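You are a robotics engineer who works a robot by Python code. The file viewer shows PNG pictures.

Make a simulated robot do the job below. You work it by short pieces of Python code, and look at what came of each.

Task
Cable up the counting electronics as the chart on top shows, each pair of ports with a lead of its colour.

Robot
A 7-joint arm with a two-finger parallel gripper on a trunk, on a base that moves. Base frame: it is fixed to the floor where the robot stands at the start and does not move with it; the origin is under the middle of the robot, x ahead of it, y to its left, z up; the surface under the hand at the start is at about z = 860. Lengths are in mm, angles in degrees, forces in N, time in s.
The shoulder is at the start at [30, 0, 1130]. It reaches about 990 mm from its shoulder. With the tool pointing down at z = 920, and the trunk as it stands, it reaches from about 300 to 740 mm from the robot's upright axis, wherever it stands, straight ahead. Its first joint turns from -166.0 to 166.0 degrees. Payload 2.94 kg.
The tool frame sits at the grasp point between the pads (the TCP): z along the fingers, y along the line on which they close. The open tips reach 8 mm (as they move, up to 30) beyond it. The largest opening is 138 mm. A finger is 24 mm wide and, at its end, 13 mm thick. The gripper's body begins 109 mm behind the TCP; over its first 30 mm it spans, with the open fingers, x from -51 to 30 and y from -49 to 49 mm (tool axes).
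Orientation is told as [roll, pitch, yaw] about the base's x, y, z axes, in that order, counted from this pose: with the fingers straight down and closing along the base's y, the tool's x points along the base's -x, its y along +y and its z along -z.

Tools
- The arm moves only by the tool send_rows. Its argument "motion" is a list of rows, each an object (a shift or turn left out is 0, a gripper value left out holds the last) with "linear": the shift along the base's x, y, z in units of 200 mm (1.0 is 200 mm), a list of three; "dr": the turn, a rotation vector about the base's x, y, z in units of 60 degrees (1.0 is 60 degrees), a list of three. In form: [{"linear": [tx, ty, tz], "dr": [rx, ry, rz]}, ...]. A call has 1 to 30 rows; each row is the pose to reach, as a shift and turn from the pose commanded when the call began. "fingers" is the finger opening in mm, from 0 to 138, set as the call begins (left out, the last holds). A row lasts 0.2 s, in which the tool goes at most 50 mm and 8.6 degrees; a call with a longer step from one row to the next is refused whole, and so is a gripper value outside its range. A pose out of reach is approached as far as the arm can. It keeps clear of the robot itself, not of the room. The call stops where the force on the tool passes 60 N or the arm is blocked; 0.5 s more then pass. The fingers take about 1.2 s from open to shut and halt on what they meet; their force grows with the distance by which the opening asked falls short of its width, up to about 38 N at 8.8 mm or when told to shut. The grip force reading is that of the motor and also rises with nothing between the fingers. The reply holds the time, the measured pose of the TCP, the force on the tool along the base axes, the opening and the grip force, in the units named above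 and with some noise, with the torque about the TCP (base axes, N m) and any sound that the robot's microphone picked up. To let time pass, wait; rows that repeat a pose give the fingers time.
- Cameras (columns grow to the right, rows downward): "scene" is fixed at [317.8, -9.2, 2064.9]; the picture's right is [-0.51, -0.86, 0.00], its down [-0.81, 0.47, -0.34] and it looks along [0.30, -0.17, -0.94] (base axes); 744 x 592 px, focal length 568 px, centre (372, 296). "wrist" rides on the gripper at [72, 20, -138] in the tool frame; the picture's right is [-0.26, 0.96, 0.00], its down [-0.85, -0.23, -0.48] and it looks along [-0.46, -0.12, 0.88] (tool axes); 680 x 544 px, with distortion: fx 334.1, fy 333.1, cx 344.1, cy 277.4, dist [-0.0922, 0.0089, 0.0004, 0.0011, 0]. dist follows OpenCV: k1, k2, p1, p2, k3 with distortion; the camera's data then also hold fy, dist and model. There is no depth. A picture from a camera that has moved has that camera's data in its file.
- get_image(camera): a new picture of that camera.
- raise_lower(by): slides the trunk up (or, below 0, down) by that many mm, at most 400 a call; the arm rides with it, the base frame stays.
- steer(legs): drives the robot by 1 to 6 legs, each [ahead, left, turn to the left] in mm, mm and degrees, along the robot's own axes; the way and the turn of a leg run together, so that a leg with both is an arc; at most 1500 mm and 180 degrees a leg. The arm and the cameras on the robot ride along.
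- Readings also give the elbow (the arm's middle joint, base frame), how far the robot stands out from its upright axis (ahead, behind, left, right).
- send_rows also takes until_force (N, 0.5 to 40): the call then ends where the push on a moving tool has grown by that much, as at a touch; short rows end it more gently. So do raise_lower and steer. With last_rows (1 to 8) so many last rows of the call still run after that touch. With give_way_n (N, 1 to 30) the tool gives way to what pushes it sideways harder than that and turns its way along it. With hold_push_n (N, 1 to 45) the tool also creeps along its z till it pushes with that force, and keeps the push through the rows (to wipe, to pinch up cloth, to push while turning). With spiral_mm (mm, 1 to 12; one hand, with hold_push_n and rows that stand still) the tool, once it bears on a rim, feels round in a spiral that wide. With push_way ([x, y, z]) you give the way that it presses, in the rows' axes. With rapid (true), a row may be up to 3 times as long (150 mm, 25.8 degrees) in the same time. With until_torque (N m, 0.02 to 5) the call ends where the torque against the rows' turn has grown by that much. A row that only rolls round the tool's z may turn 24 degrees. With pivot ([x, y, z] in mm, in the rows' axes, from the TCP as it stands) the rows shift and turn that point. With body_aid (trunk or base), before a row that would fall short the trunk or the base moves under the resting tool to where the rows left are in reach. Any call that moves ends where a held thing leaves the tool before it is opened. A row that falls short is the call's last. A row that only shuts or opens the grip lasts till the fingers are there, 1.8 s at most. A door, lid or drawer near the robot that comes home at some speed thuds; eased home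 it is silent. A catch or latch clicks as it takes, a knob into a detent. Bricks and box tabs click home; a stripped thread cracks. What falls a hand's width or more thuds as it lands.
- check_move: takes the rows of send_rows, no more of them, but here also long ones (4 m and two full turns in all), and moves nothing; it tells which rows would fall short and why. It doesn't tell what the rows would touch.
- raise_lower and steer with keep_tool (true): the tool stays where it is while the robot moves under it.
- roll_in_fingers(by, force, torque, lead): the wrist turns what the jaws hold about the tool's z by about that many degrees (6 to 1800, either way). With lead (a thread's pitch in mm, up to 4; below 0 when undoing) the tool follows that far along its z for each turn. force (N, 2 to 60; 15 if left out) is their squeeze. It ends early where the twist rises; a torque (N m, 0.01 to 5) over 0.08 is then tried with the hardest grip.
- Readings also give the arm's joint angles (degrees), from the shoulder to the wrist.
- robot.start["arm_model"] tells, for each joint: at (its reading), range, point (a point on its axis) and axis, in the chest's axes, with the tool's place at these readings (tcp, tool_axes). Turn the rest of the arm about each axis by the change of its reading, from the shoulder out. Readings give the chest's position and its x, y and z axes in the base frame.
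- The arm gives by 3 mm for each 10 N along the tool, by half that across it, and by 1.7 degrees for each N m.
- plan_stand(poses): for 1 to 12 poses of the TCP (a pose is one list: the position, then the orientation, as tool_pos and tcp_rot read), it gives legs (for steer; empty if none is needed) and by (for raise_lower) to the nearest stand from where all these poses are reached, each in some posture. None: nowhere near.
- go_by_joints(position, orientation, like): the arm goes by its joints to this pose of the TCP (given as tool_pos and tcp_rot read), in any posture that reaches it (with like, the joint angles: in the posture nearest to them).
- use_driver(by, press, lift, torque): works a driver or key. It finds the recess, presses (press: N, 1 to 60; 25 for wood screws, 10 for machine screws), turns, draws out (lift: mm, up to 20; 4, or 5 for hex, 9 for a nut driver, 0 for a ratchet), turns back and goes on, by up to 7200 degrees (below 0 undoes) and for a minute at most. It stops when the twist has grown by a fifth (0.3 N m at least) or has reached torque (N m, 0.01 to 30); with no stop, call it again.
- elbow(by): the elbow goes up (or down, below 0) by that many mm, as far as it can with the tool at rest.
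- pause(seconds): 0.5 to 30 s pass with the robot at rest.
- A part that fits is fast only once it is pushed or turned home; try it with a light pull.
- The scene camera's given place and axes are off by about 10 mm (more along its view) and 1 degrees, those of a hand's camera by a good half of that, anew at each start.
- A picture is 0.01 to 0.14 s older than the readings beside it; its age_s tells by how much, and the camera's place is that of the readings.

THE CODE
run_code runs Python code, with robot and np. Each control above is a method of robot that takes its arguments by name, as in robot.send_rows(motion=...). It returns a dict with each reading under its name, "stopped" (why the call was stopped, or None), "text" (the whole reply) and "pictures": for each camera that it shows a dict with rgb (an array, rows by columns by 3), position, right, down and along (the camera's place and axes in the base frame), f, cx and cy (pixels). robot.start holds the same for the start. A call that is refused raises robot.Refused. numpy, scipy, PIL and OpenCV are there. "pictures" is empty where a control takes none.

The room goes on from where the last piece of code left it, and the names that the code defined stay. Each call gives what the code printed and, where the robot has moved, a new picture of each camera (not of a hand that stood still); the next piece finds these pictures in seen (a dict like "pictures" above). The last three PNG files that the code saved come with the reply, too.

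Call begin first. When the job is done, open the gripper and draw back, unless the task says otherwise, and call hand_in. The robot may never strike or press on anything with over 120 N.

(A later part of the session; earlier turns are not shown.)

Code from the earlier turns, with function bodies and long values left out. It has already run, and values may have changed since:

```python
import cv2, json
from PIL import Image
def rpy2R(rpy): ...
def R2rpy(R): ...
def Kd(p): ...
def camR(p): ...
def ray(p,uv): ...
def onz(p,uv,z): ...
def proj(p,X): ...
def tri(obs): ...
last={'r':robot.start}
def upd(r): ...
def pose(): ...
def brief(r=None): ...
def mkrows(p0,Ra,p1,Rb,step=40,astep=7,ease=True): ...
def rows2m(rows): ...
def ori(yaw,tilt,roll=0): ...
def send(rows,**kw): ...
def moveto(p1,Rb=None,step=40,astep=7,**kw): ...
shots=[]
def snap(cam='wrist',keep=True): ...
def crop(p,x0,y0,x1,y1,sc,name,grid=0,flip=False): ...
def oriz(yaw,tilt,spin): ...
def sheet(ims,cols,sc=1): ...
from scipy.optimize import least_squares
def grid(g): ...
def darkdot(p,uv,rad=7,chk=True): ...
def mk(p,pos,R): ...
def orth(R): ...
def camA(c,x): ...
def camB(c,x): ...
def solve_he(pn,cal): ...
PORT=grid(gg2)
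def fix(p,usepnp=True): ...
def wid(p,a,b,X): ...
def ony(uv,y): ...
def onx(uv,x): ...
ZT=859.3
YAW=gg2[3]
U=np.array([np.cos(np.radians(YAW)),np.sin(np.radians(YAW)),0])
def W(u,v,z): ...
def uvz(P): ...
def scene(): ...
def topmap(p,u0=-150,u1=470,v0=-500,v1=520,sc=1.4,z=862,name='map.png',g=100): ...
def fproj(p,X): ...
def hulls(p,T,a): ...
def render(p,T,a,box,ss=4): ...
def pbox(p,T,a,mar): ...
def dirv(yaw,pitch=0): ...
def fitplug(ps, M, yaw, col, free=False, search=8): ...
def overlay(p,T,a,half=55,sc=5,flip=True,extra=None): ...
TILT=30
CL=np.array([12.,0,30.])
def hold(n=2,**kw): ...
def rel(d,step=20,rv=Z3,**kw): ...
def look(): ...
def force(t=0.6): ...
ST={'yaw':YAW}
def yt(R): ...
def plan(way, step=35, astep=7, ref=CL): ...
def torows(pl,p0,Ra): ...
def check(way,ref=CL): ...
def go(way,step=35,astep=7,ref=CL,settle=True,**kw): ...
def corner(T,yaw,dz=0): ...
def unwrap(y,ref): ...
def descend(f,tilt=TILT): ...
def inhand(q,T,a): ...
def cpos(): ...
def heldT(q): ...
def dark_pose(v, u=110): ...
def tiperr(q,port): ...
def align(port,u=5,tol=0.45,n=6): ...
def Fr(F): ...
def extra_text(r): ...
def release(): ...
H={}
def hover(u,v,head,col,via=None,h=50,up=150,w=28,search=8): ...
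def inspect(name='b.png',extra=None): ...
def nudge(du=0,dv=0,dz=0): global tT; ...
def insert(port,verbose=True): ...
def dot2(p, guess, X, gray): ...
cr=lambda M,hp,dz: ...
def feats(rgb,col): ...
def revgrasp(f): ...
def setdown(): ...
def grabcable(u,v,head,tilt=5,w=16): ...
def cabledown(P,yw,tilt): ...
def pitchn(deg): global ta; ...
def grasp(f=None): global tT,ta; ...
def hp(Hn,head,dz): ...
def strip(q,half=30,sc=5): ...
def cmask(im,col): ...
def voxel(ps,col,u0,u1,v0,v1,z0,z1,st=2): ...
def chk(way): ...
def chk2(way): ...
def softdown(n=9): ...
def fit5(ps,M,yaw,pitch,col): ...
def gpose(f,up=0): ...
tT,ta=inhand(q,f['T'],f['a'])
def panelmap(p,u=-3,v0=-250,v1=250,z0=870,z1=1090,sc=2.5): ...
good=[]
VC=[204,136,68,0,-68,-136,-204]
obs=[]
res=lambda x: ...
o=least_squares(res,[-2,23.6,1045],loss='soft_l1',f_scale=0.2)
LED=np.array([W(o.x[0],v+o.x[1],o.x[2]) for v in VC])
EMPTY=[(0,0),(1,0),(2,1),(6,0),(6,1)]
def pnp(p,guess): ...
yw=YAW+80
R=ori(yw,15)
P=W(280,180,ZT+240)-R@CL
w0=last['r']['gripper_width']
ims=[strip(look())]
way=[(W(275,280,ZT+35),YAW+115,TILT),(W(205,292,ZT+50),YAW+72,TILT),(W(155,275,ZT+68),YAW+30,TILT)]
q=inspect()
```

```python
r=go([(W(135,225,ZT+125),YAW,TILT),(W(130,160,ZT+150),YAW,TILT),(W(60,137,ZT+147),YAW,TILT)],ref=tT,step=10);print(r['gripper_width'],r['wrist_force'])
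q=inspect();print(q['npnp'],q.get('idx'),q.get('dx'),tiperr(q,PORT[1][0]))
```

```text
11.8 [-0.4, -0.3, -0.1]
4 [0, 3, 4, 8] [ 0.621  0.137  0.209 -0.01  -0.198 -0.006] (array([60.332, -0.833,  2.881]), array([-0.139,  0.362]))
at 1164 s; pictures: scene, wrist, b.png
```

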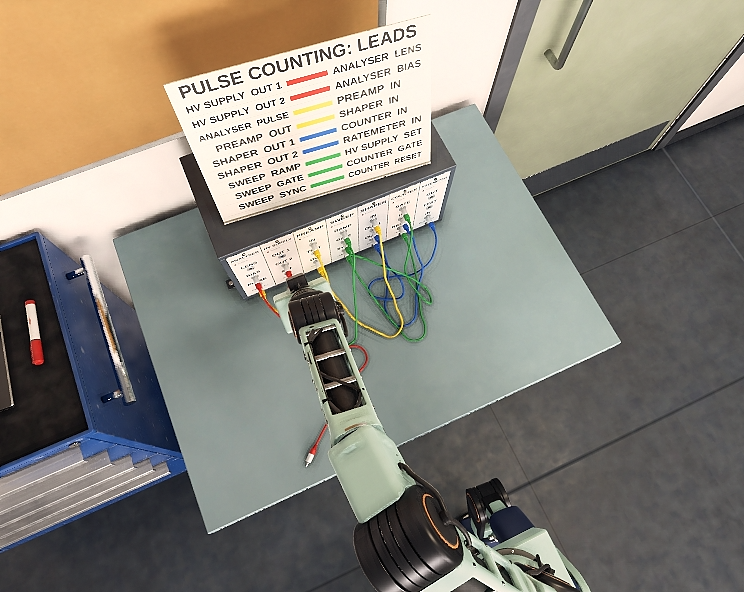

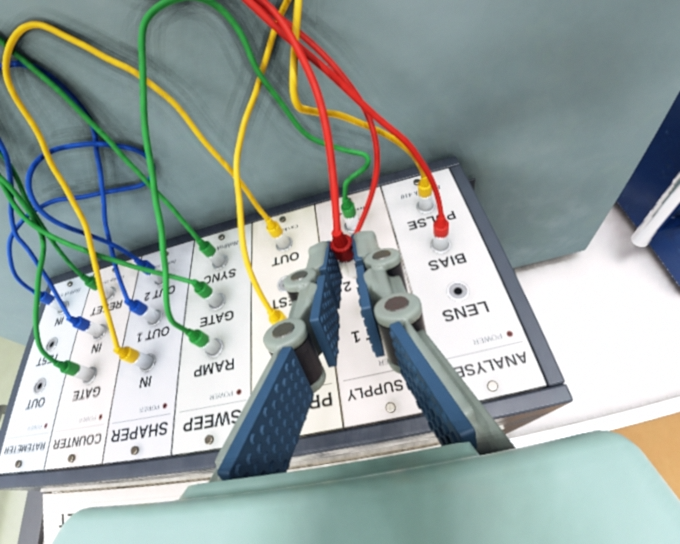

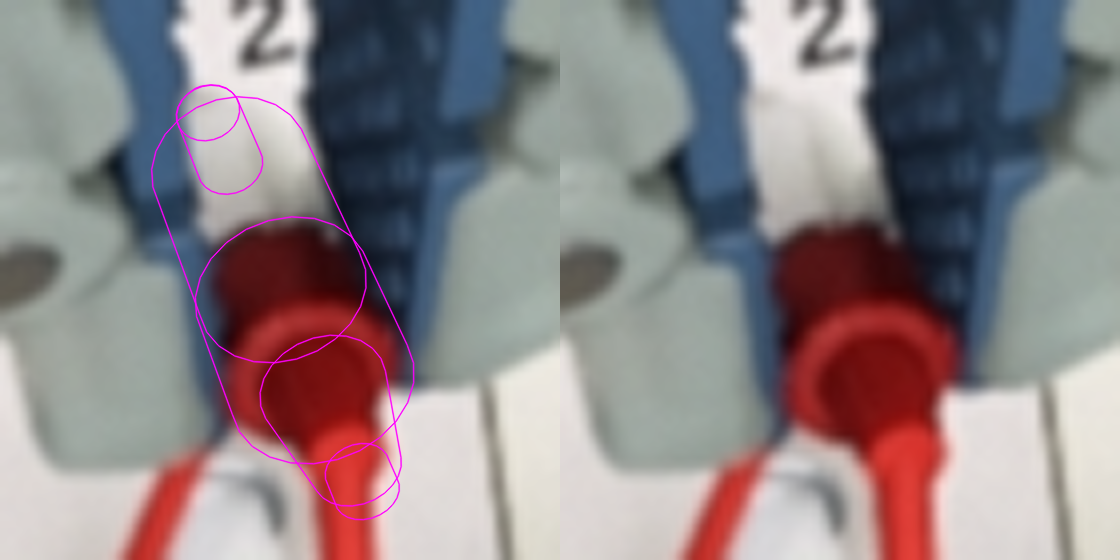

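```python
q=insert(PORT[1][0]);print(brief());EMPTY.remove((1,0))
go([(W(140,140,ZT+270),YAW,TILT),(W(270,-30,ZT+270),YAW,10)],step=25)
s=scene();topmap(s,u0=-50,u1=440,v0=-100,v1=480,name='c.png',sc=1.9,g=50)
```

```text
align [ 7.975 -0.094 -0.401] [-0.032  0.194] 3
  align [ 4.663  0.347 -0.277] [-0.177  0.16 ] 4
   [1.5 0.4 0.5] [-0.2  0.2] [-0.6 -0.3  0.6] 11.8 []
   [-0.3 -0.4  0.6] [-0.4  0.3] [ 1.7 -1.   2.3] 11.8 []
   [-1.7 -0.5  0.7] [-0.2  0.1] [ 2.9 -1.5  2.8] 11.8 []
   [-3.1 -0.5  0.6] [-0.3 -0. ] [ 5.1 -1.6  1.8] 11.8 []
   [-4.  -0.5  0.6] [-0.3 -0.2] [ 7.7 -2.6  2.6] 11.8 []
   [-7.7 -0.4  0.4] [-0.4 -0.4] [ 8.5 -1.8 -0.4] 11.8 ['heard: snap']
   [-8.6 -0.4  0.3] [-0.4 -0.4] [ 8.2 -1.7  0.5] 11.8 []
   [-8.7 -0.4  0.4] [-0.3  0.3] [-2.2 -2.   0.2] 11.8 []
   [-8.6 -0.4  0.4] [-0.2  0.5] [-4.9  0.5 -0.5] 11.8 []
pull test True depth -8.6 -8.6
t 1176.8 pos [755.7, -89.1, 1069.0] rot [0.1, -30.1, -6.7] F [0.4, 0.2, -0.5] T [0.01, 0.01, 0.0] w 25.7 gf 0.1 
   q [-39.2, 40.0, -40.7, 79.7, 29.2, 39.9, -5.1] el [282.5, -29.4, 1397.4] stopped: None
None
at 1180 s; pictures: scene, wrist, a.png, c.png
```

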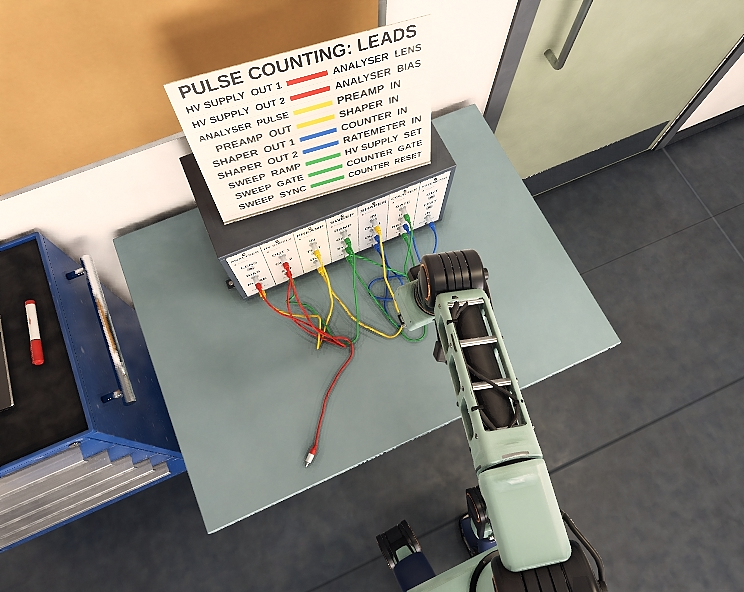

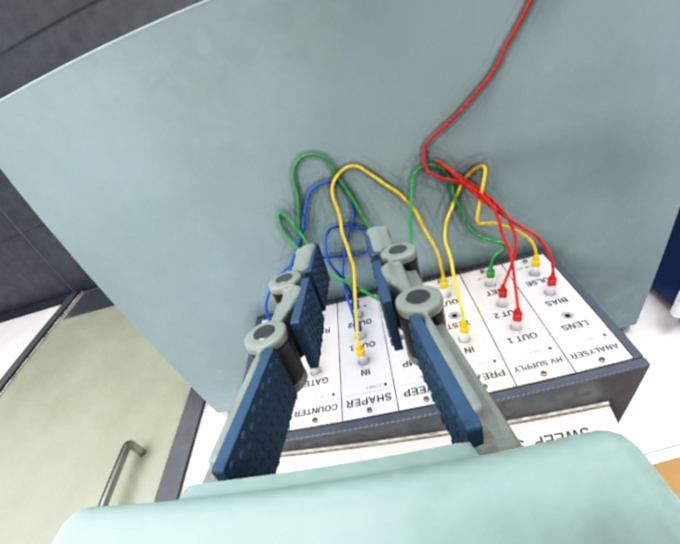

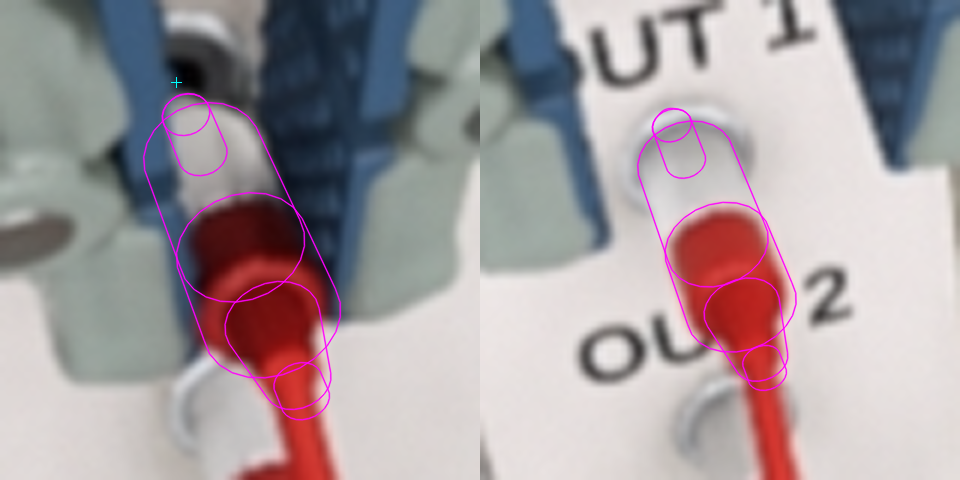

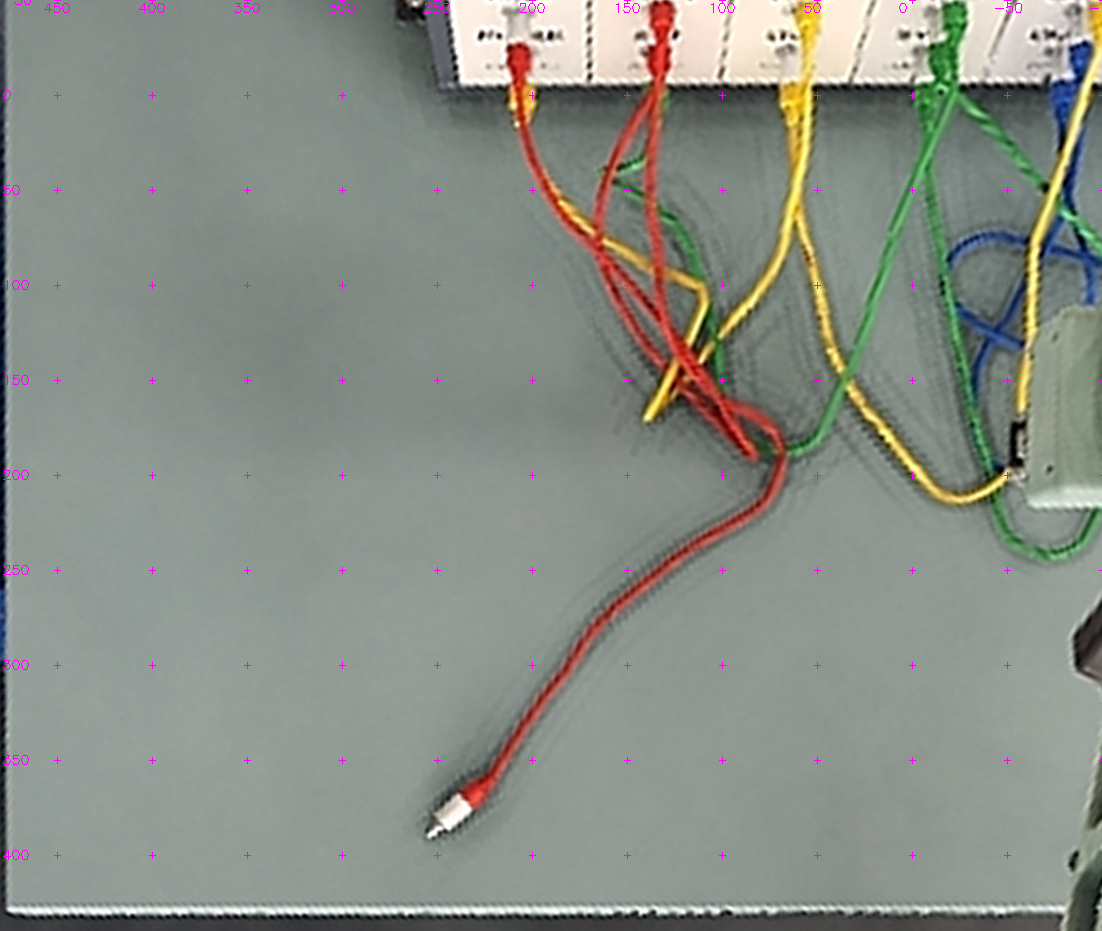

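```python
yw=YAW+80;R=ori(yw,15);P=W(310,170,ZT+240)-R@CL
r=upd(robot.go_by_joints(position=list(map(float,P)),orientation=[0.,-15.,float(yw)],like=[5,20,20,105,0,60,-75]));ST['yaw']=yw;print(brief())
f=hover(374,236,130,'r',up=130,w=26)
```

```text
t 1183.2 pos [508.7, -23.1, 1132.2] rot [0.0, -14.9, 73.6] F [-0.9, -0.1, 0.2] T [-0.02, -0.01, 0.02] w 25.7 gf 0.0 
   q [11.1, 10.5, 27.8, 101.2, 9.7, 63.1, -67.9] el [158.1, -159.2, 1484.1] stopped: None
None
plug [371.165 233.877 865.5  ] 133.5 q 0.81 joints [13.5, 38.4, 35.9, 106.4, 8.2, 52.8, -117.3]
at 1186 s; pictures: scene, wrist, a.png
```

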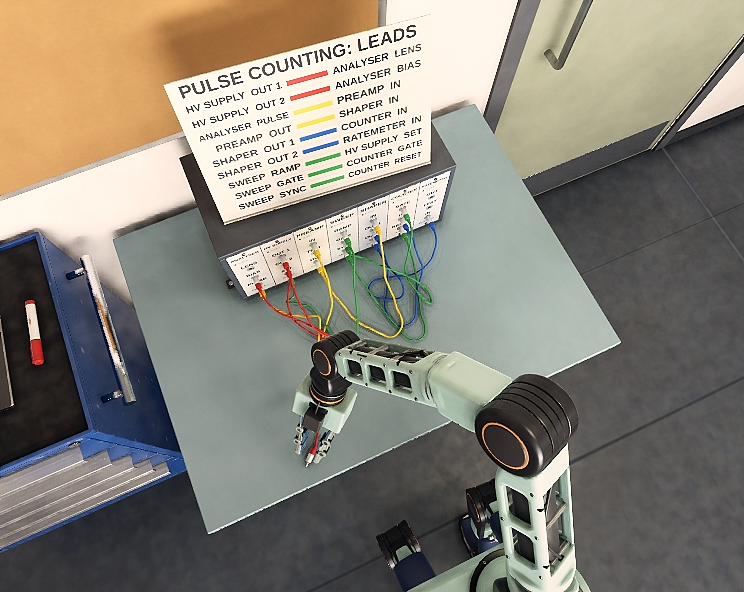

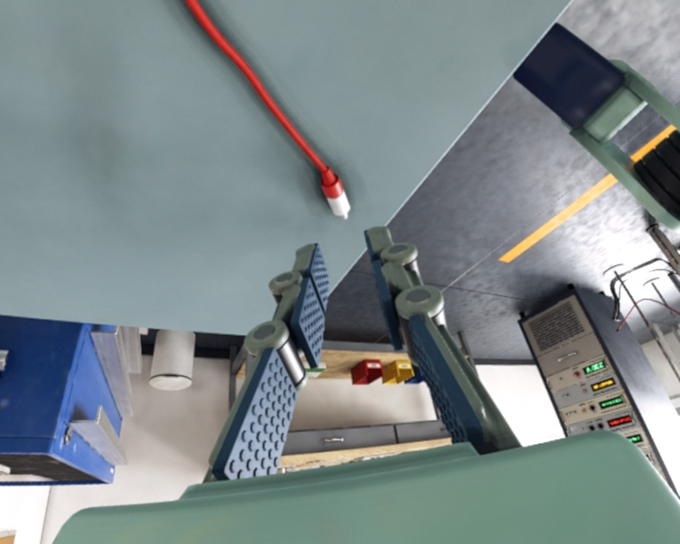

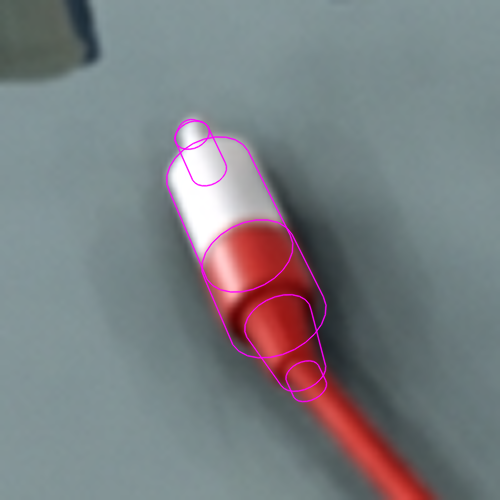

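```python
grasp();w0=last['r']['gripper_width'];ims=[strip(look())]
way=[(W(320,280,ZT+38),YAW+108,TILT),(W(240,310,ZT+50),YAW+70,TILT),(W(170,290,ZT+65),YAW+32,TILT)]
print(check(way))
for w_ in way:
    r=go([w_],step=10,astep=4);print(r['gripper_width'],r['wrist_force'],r['joint angles']);ims.append(strip(look()))
    assert r['gripper_width']>w0-0.6
go([(dark_pose(232,105),YAW,TILT)],ref=tT,step=10,astep=4);q=inspect();print(brief())
Image.fromarray(np.hstack(ims)).save('c.png')
```

```text
touch corner err [ 0.259 -3.283 -0.188] [0.0, -0.3, 1.0]
width 12.1 37.3 [0.8, -0.4, 1.2]
in hand [-22.301  -0.52   42.929] [-0.867  0.001  0.498]
corner z 859.6116011510701 0
lifted 12.1
every row is in reach
12.1 [-0.1, -0.1, -0.4] [8.3, 40.2, 33.3, 104.4, 14.2, 41.2, -100.8]
12.1 [0.6, 0.7, -0.2] [-2.5, 35.7, 23.7, 105.4, 24.0, 22.8, -70.8]
12.1 [0.2, 0.2, -0.2] [-29.7, 34.3, -6.5, 100.6, 25.2, 17.1, -28.8]
t 1204.0 pos [680.4, 16.7, 953.8] rot [0.1, -30.1, -6.7] F [0.5, -0.5, -0.3] T [0.01, -0.01, -0.01] w 12.1 gf 37.8 
   q [-52.8, 41.6, -36.6, 97.8, 25.9, 21.0, 7.5] el [253.7, 30.6, 1385.5] stopped: None
None
at 1204 s; pictures: scene, wrist, a.png, b.png, c.png
```

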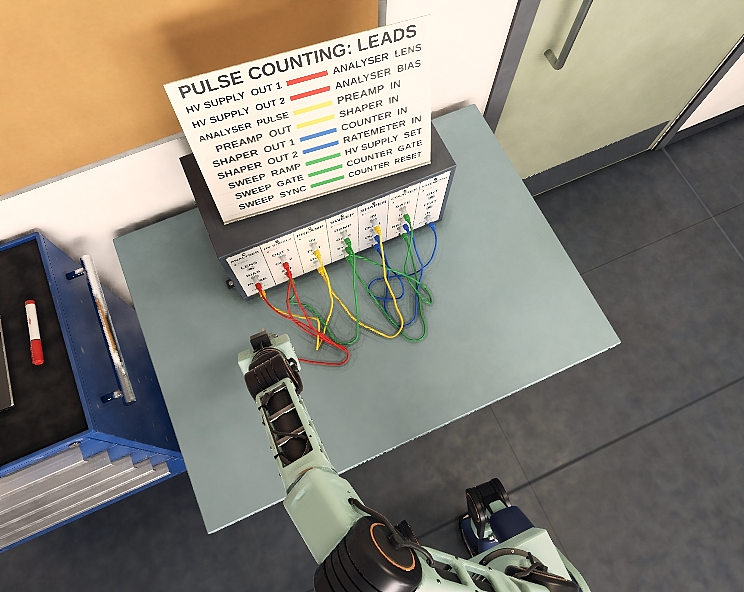

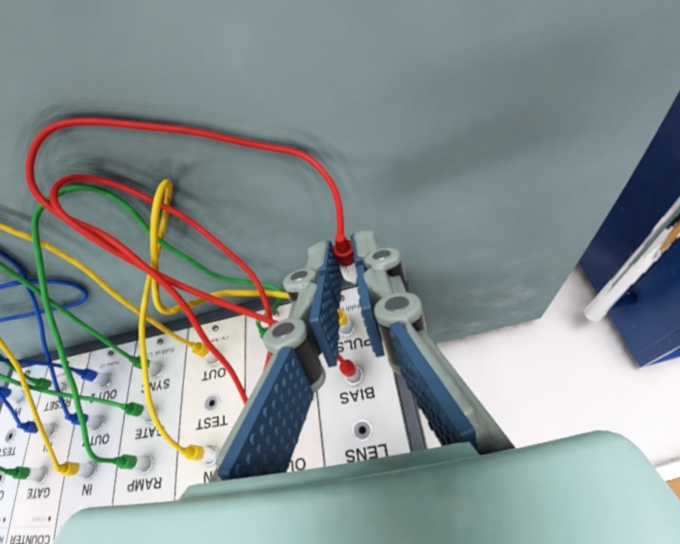

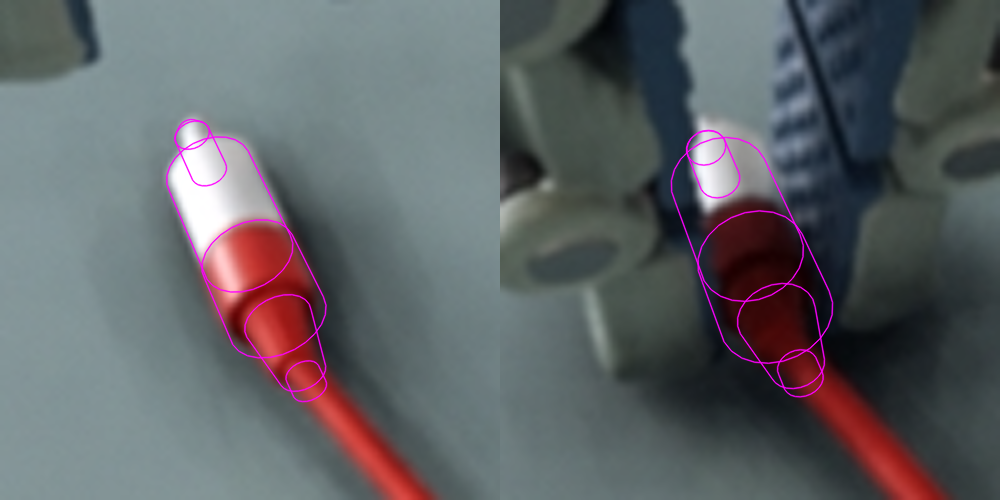

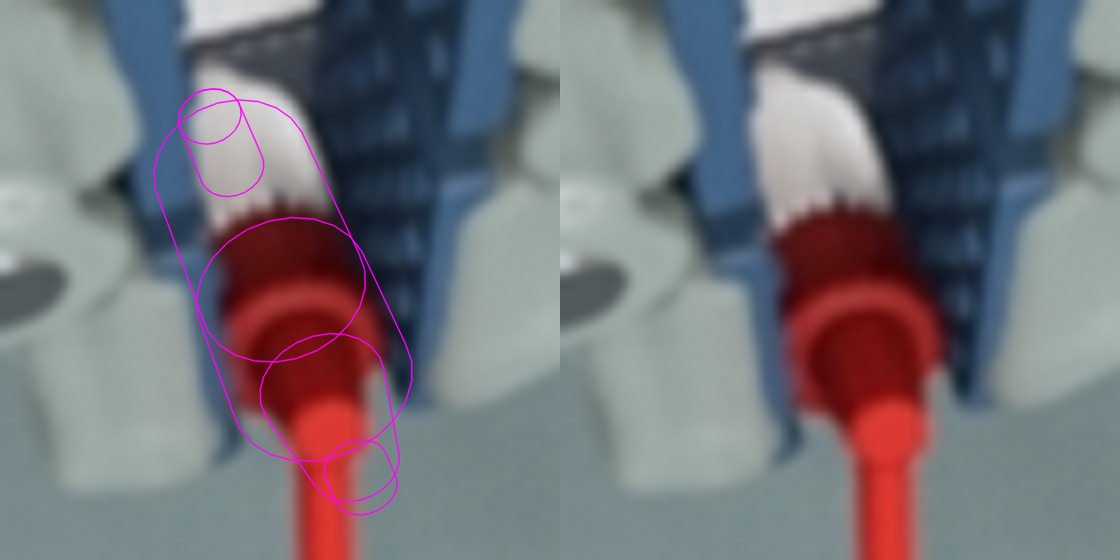

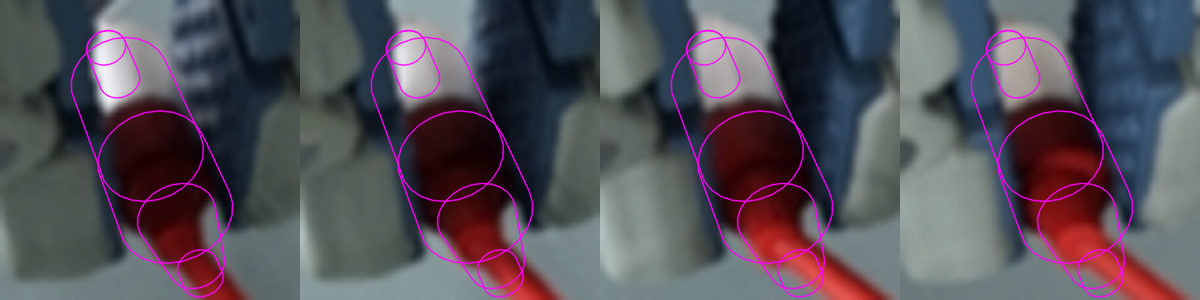

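```python
nudge(du=2.4,dz=0.25);q=inspect('a.png')
r=go([(W(110,222,ZT+125),YAW,TILT),(W(55,205,ZT+147),YAW,TILT)],ref=tT,step=10);print(r['gripper_width'],r['wrist_force'])
q=inspect();print(q['npnp'],q.get('idx'),q.get('dx'),tiperr(q,PORT[0][0]))
```

```text
12.1 [-0.1, -0.9, 0.3]
3 [1, 3, 7] [ 0.358  0.438  0.086  0.006  0.142 -0.026] (array([55.737,  1.089,  2.489]), array([0.308, 0.025]))
at 1207 s; pictures: scene, wrist, a.png, b.png
```

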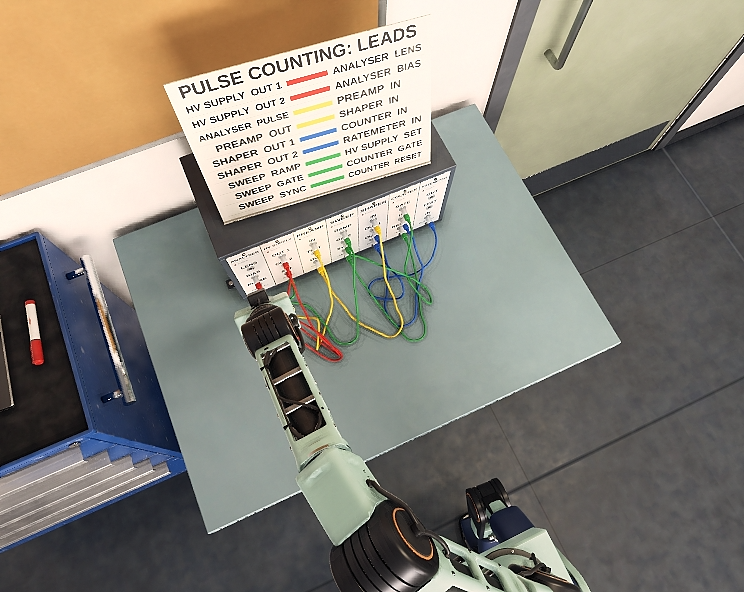

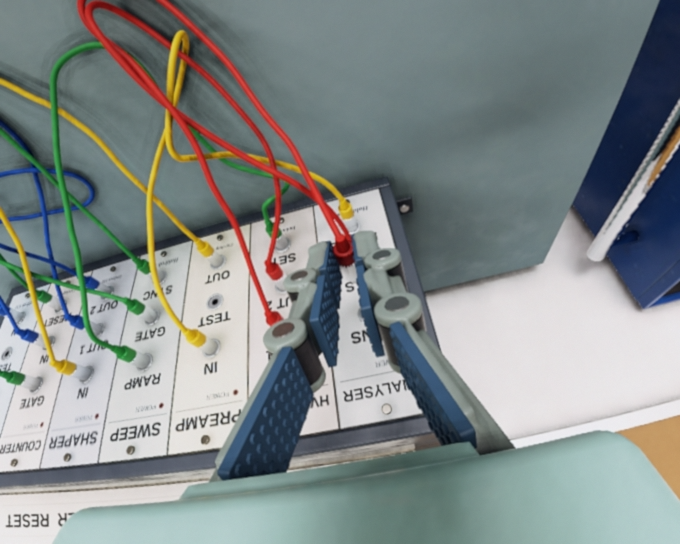

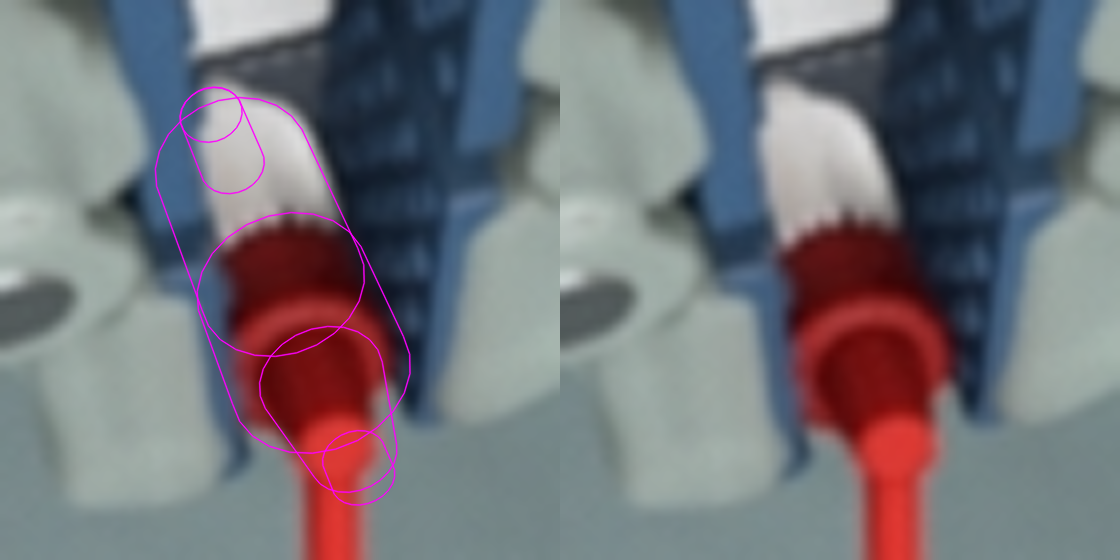

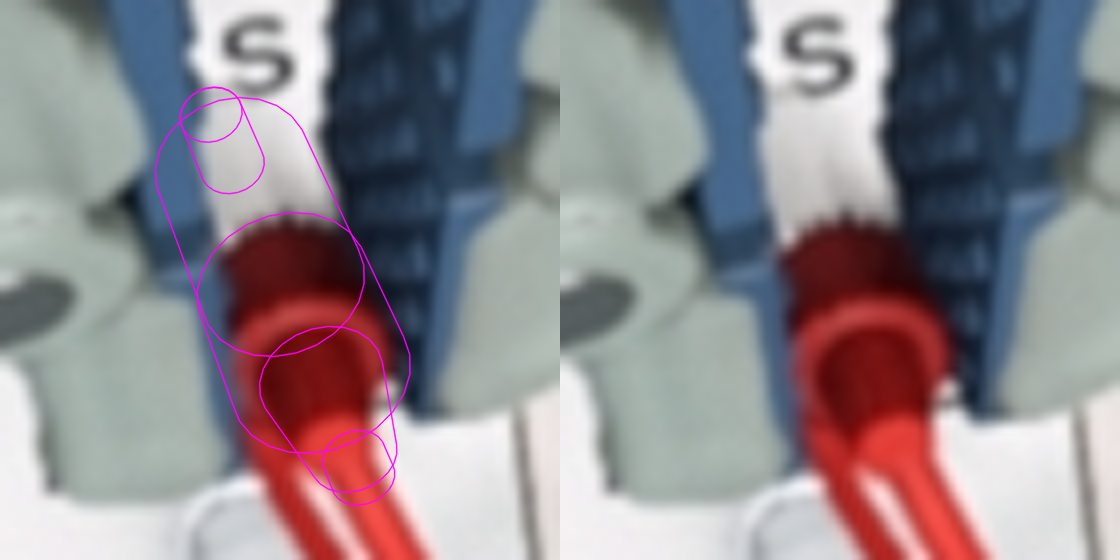

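```python
nudge(dz=0.2)
q=insert(PORT[0][0]);print(brief());EMPTY.remove((0,0))
```

```text
align [9.713 2.158 1.533] [0.273 0.407] 3
  align [ 3.953 -1.357 -1.294] [0.424 0.2  ] 0
  align [3.493 0.21  0.734] [0.314 0.192] 1
  align [ 3.455 -1.075  0.361] [0.319 0.165] 3
  align [4.058 0.334 0.056] [0.32  0.229] 1
   [ 2.2  0.8 -1.1] [0.4 0.2] [ 0.2 -0.  -0.2] 12.1 []
   [ 0.3  0.4 -0.6] [0.3 0.2] [ 1.2 -1.2  0.2] 12.1 []
   [-1.8  0.5 -0.1] [ 0.2 -0.1] [ 3.4 -0.5  0.2] 12.1 []
   [-3.1  0.4 -0.3] [ 0.2 -0.1] [ 5.9 -0.6 -0.9] 12.1 []
   [-4.3  0.  -0.5] [ 0.2 -0.4] [ 7.5 -2.1  0.2] 12.1 []
   [-4.9  0.5 -0.2] [ 0.2 -0.6] [10.9 -0.6 -0.1] 12.1 []
   [-8.7  0.5 -0.2] [ 0.2 -0.3] [ 8.9 -1.4  1.9] 12.1 ['heard: snap']
   [-8.7  0.5 -0. ] [ 0.3 -0.6] [11.7 -1.5  0.3] 12.1 []
   [-8.8  0.3 -0.1] [0.4 0.3] [-1.9  0.3 -0.5] 12.1 []
   [-8.8  0.3  0. ] [0.3 0.5] [-4.1  0.9 -0.6] 12.1 []
pull test True depth -8.7 -8.8
t 1222.0 pos [757.6, -21.1, 1067.4] rot [0.3, -30.2, -6.3] F [-1.2, 0.3, -0.8] T [-0.01, 0.01, 0.02] w 25.4 gf 0.0 
   q [-44.2, 42.2, -40.2, 75.9, 25.6, 41.4, 3.6] el [279.1, -2.6, 1381.9] stopped: None
None
at 1222 s; pictures: scene, wrist, a.png
```

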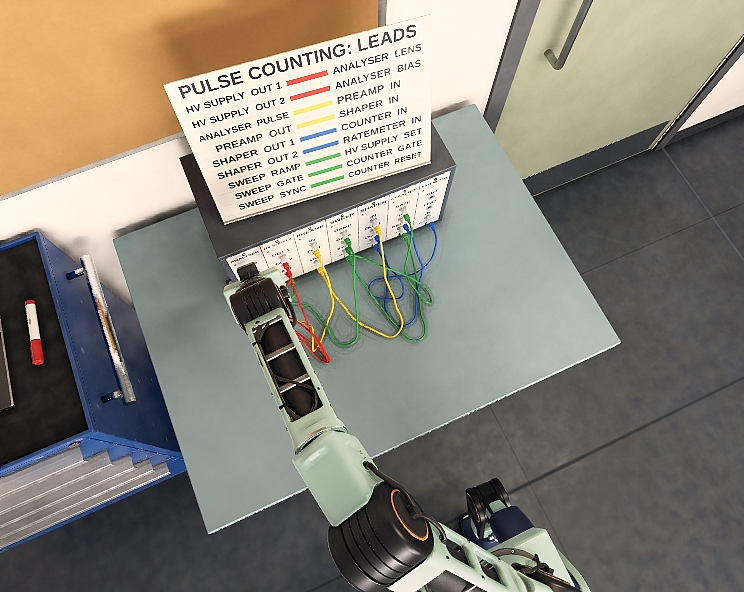

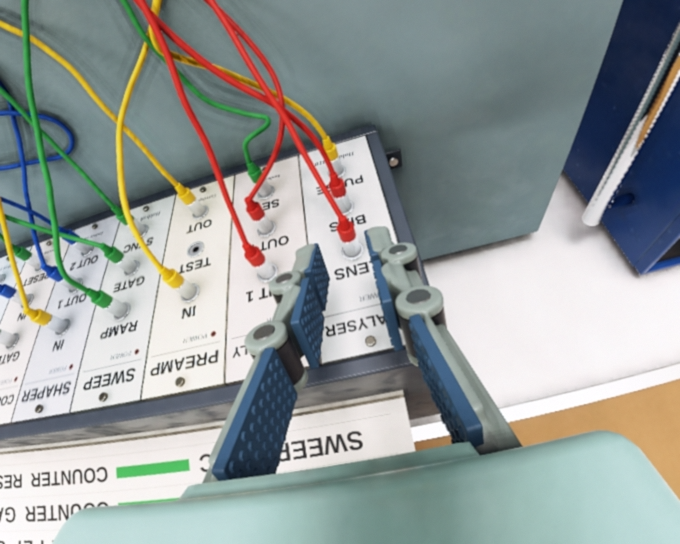

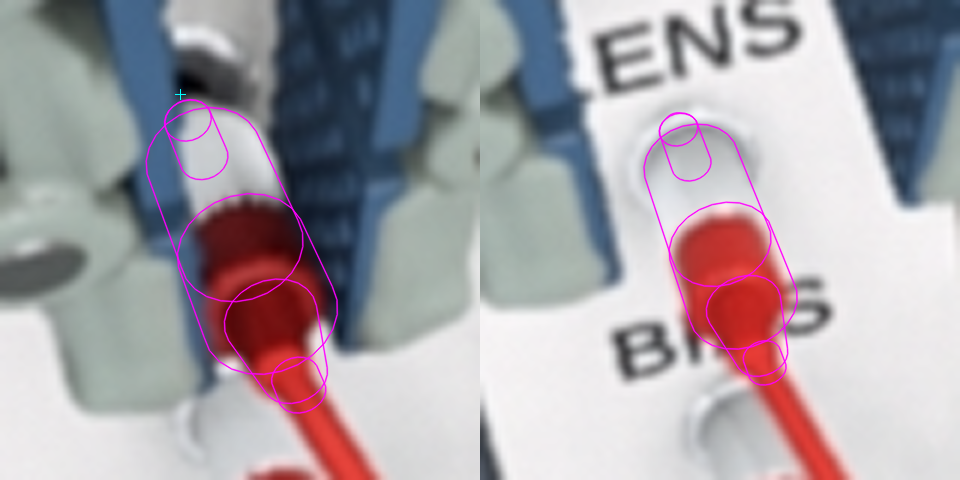

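```python
go([(W(140,200,ZT+260),YAW,TILT)],step=25)
views=[]
for i,v in enumerate((170,100,30,-40,-110,-180,-240)):
    go([(W(95,v,ZT+235),YAW,18)],fingers=110,step=30);hold(2);q=look();views.append(q);print(v,q['npnp'],q.get('epnp'))
Image.fromarray(np.vstack([np.hstack([views[0]['rgb'][::-1,::-1],views[2]['rgb'][::-1,::-1]]),np.hstack([views[4]['rgb'][::-1,::-1],views[6]['rgb'][::-1,::-1]])])).save('a.png')
```

```text
170 2 0.007258435789811417
100 4 0.031292744792860316
30 3 0.07756443469592325
-40 6 0.07565507703169307
-110 4 0.05450371619394908
-180 6 0.05643078540648583
-240 3 0.03765959284741416
at 1235 s; pictures: scene, wrist, a.png
```

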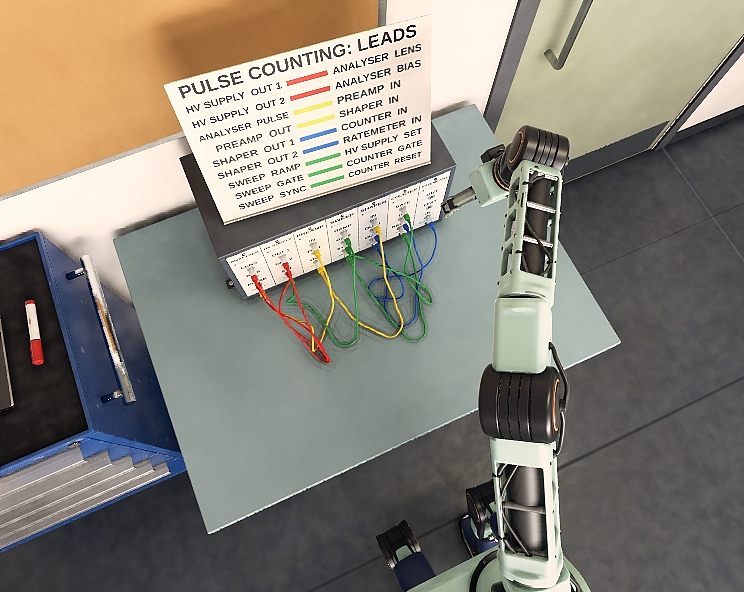

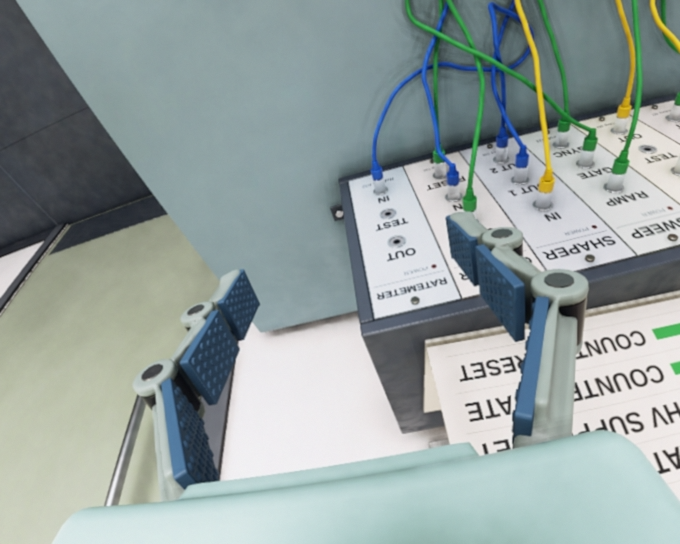

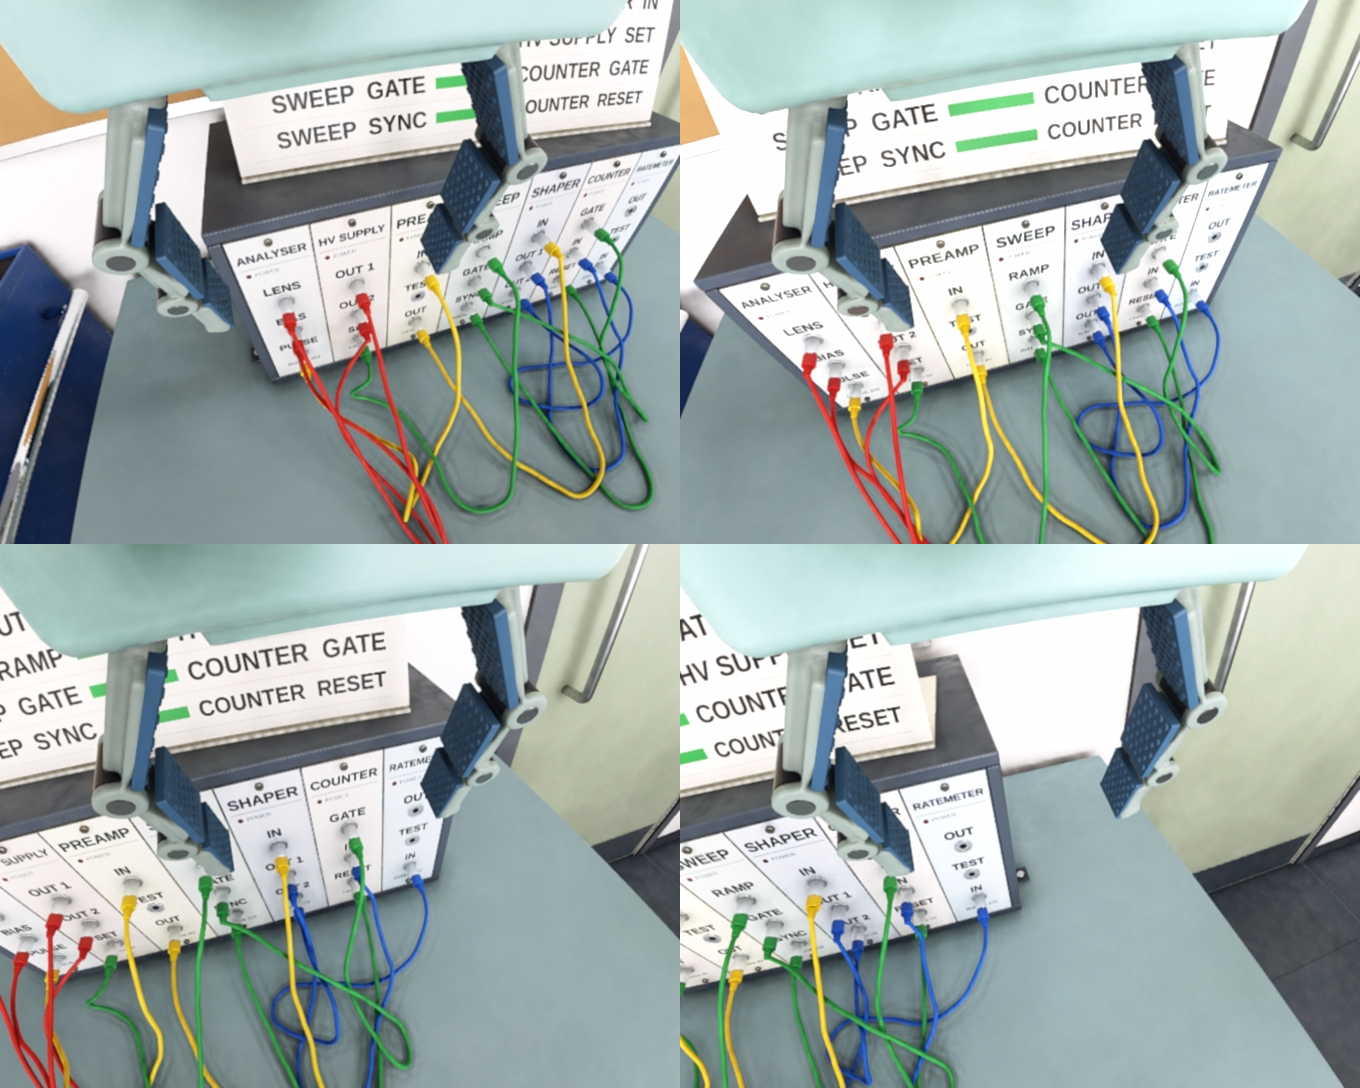

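```python
plugs={(0,0):'r',(0,1):'r',(0,2):'y',(1,0):'r',(1,1):'r',(1,2):'g',(2,0):'y',(2,2):'y',(3,0):'g',(3,1):'g',(3,2):'g',(4,0):'y',(4,1):'b',(4,2):'b',(5,0):'g',(5,1):'b',(5,2):'g',(6,2):'b'}
pick={0:2,1:4,2:4,3:6,4:0,5:0,6:3};pick2={0:3,1:3,2:5,3:1,4:6,5:2,6:4}
def tile(p,c,r):
    T=PORT[c][r]+U*9.4;im=overlay(p,T,U,half=22,sc=5).copy();im=cv2.resize(im,(220,220));cv2.putText(im,'%d,%d'%(c,r),(4,16),0,.55,(0,0,0),2);return im
for nm,pk in (('a.png',pick),('b.png',pick2)):
    ts=[tile(views[pk[c]],c,r) for (c,r) in plugs]
    Image.fromarray(np.vstack([np.hstack(ts[i:i+6]) for i in (0,6,12)])).save(nm)
s=scene();crop(s,155,10,465,385,3,'c.png')
```

```text
at 1235 s; pictures: a.png, b.png, c.png
```

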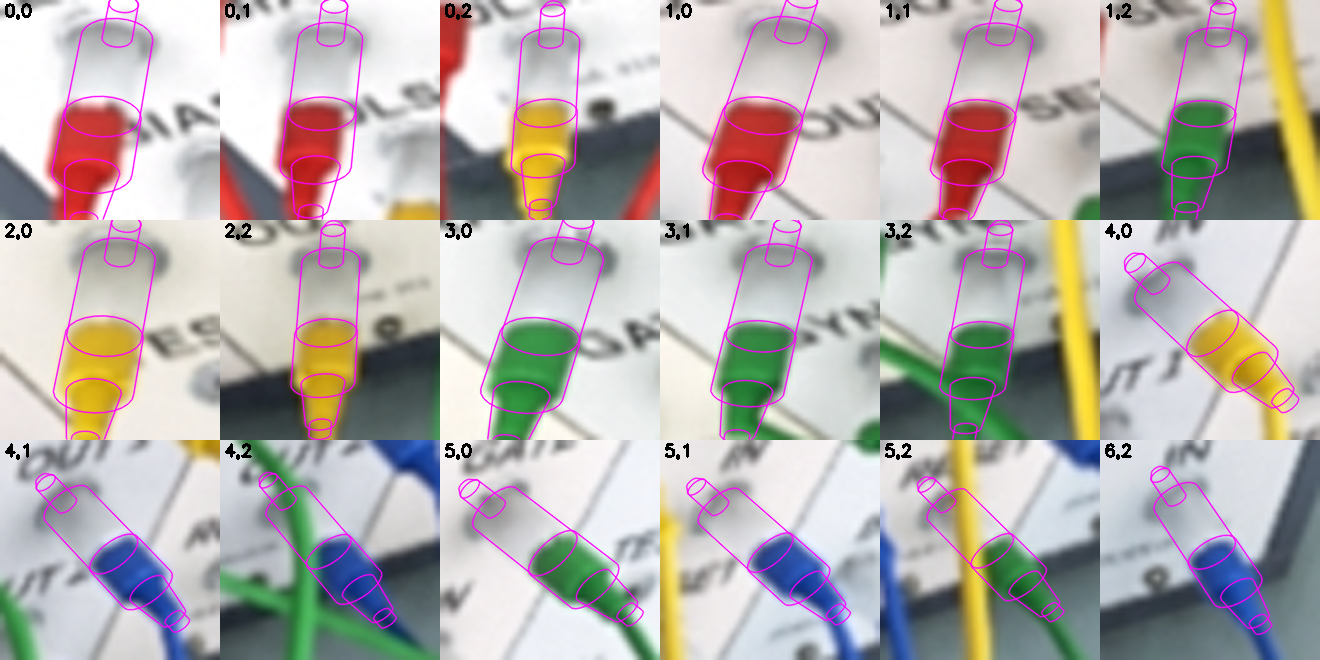

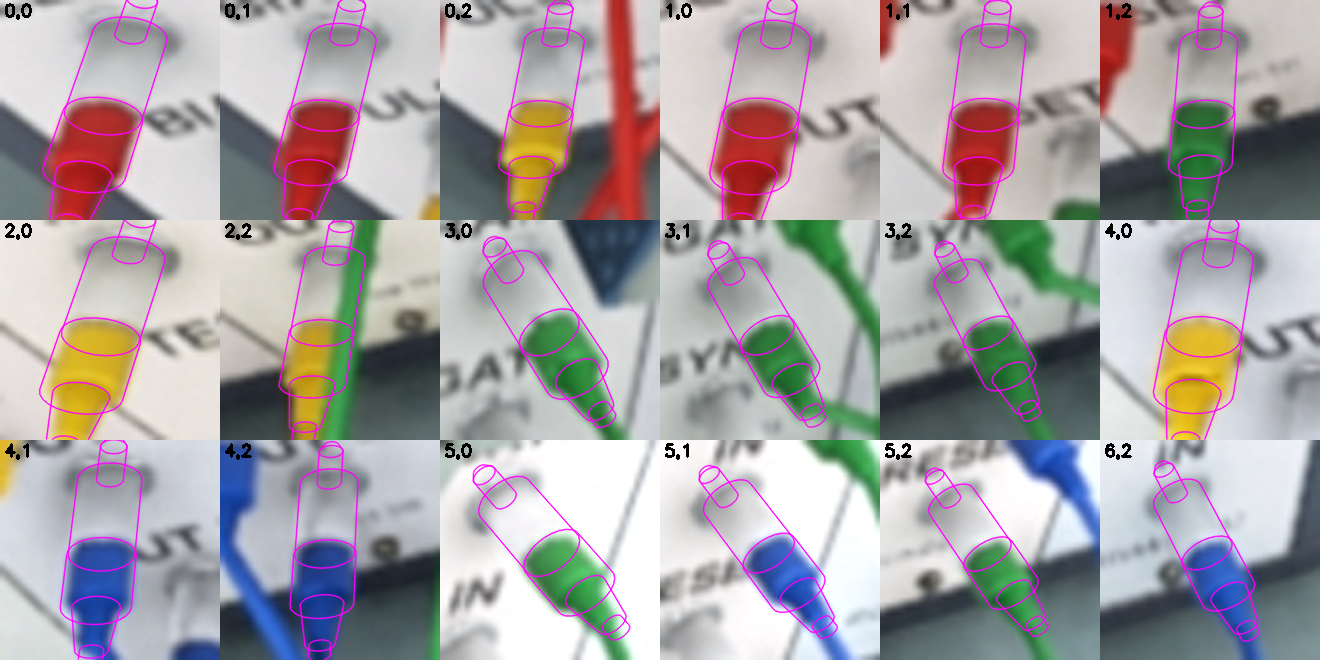

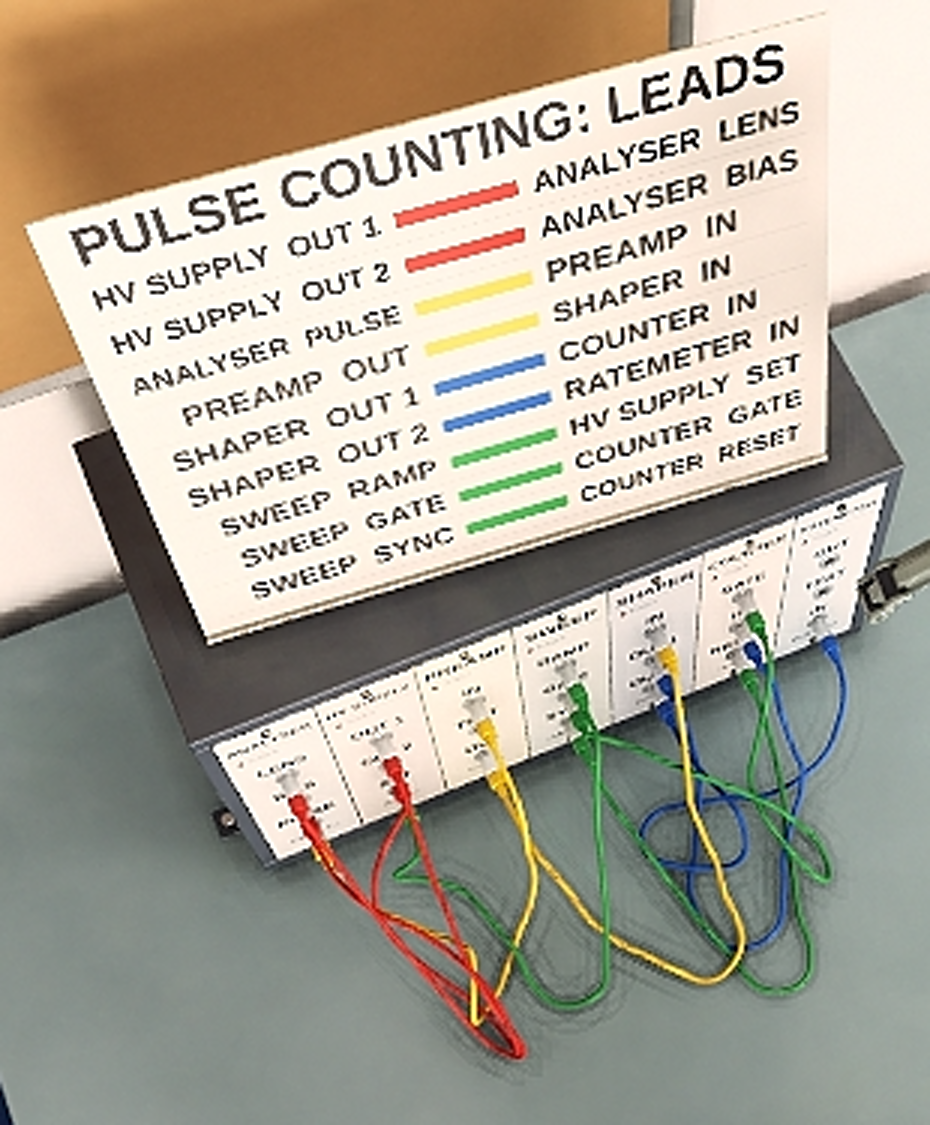

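```python
go([(W(200,-200,ZT+280),YAW,18),(W(290,-120,ZT+300),YAW,12)],step=30)
upd(robot.pause(seconds=4));print(brief())
s=scene();crop(s,200,160,480,400,4,'a.png')
```

```text
t 1241.7 pos [501.3, -318.0, 1191.6] rot [0.1, -12.2, -6.3] F [0.1, -0.3, -0.2] T [0.02, 0.03, -0.01] w 109.6 gf 0.0 
   q [-20.8, 7.2, -42.0, 95.9, 9.9, 67.6, -23.5] el [134.5, -148.3, 1488.9] stopped: None
None
at 1242 s; pictures: scene, wrist, a.png
```

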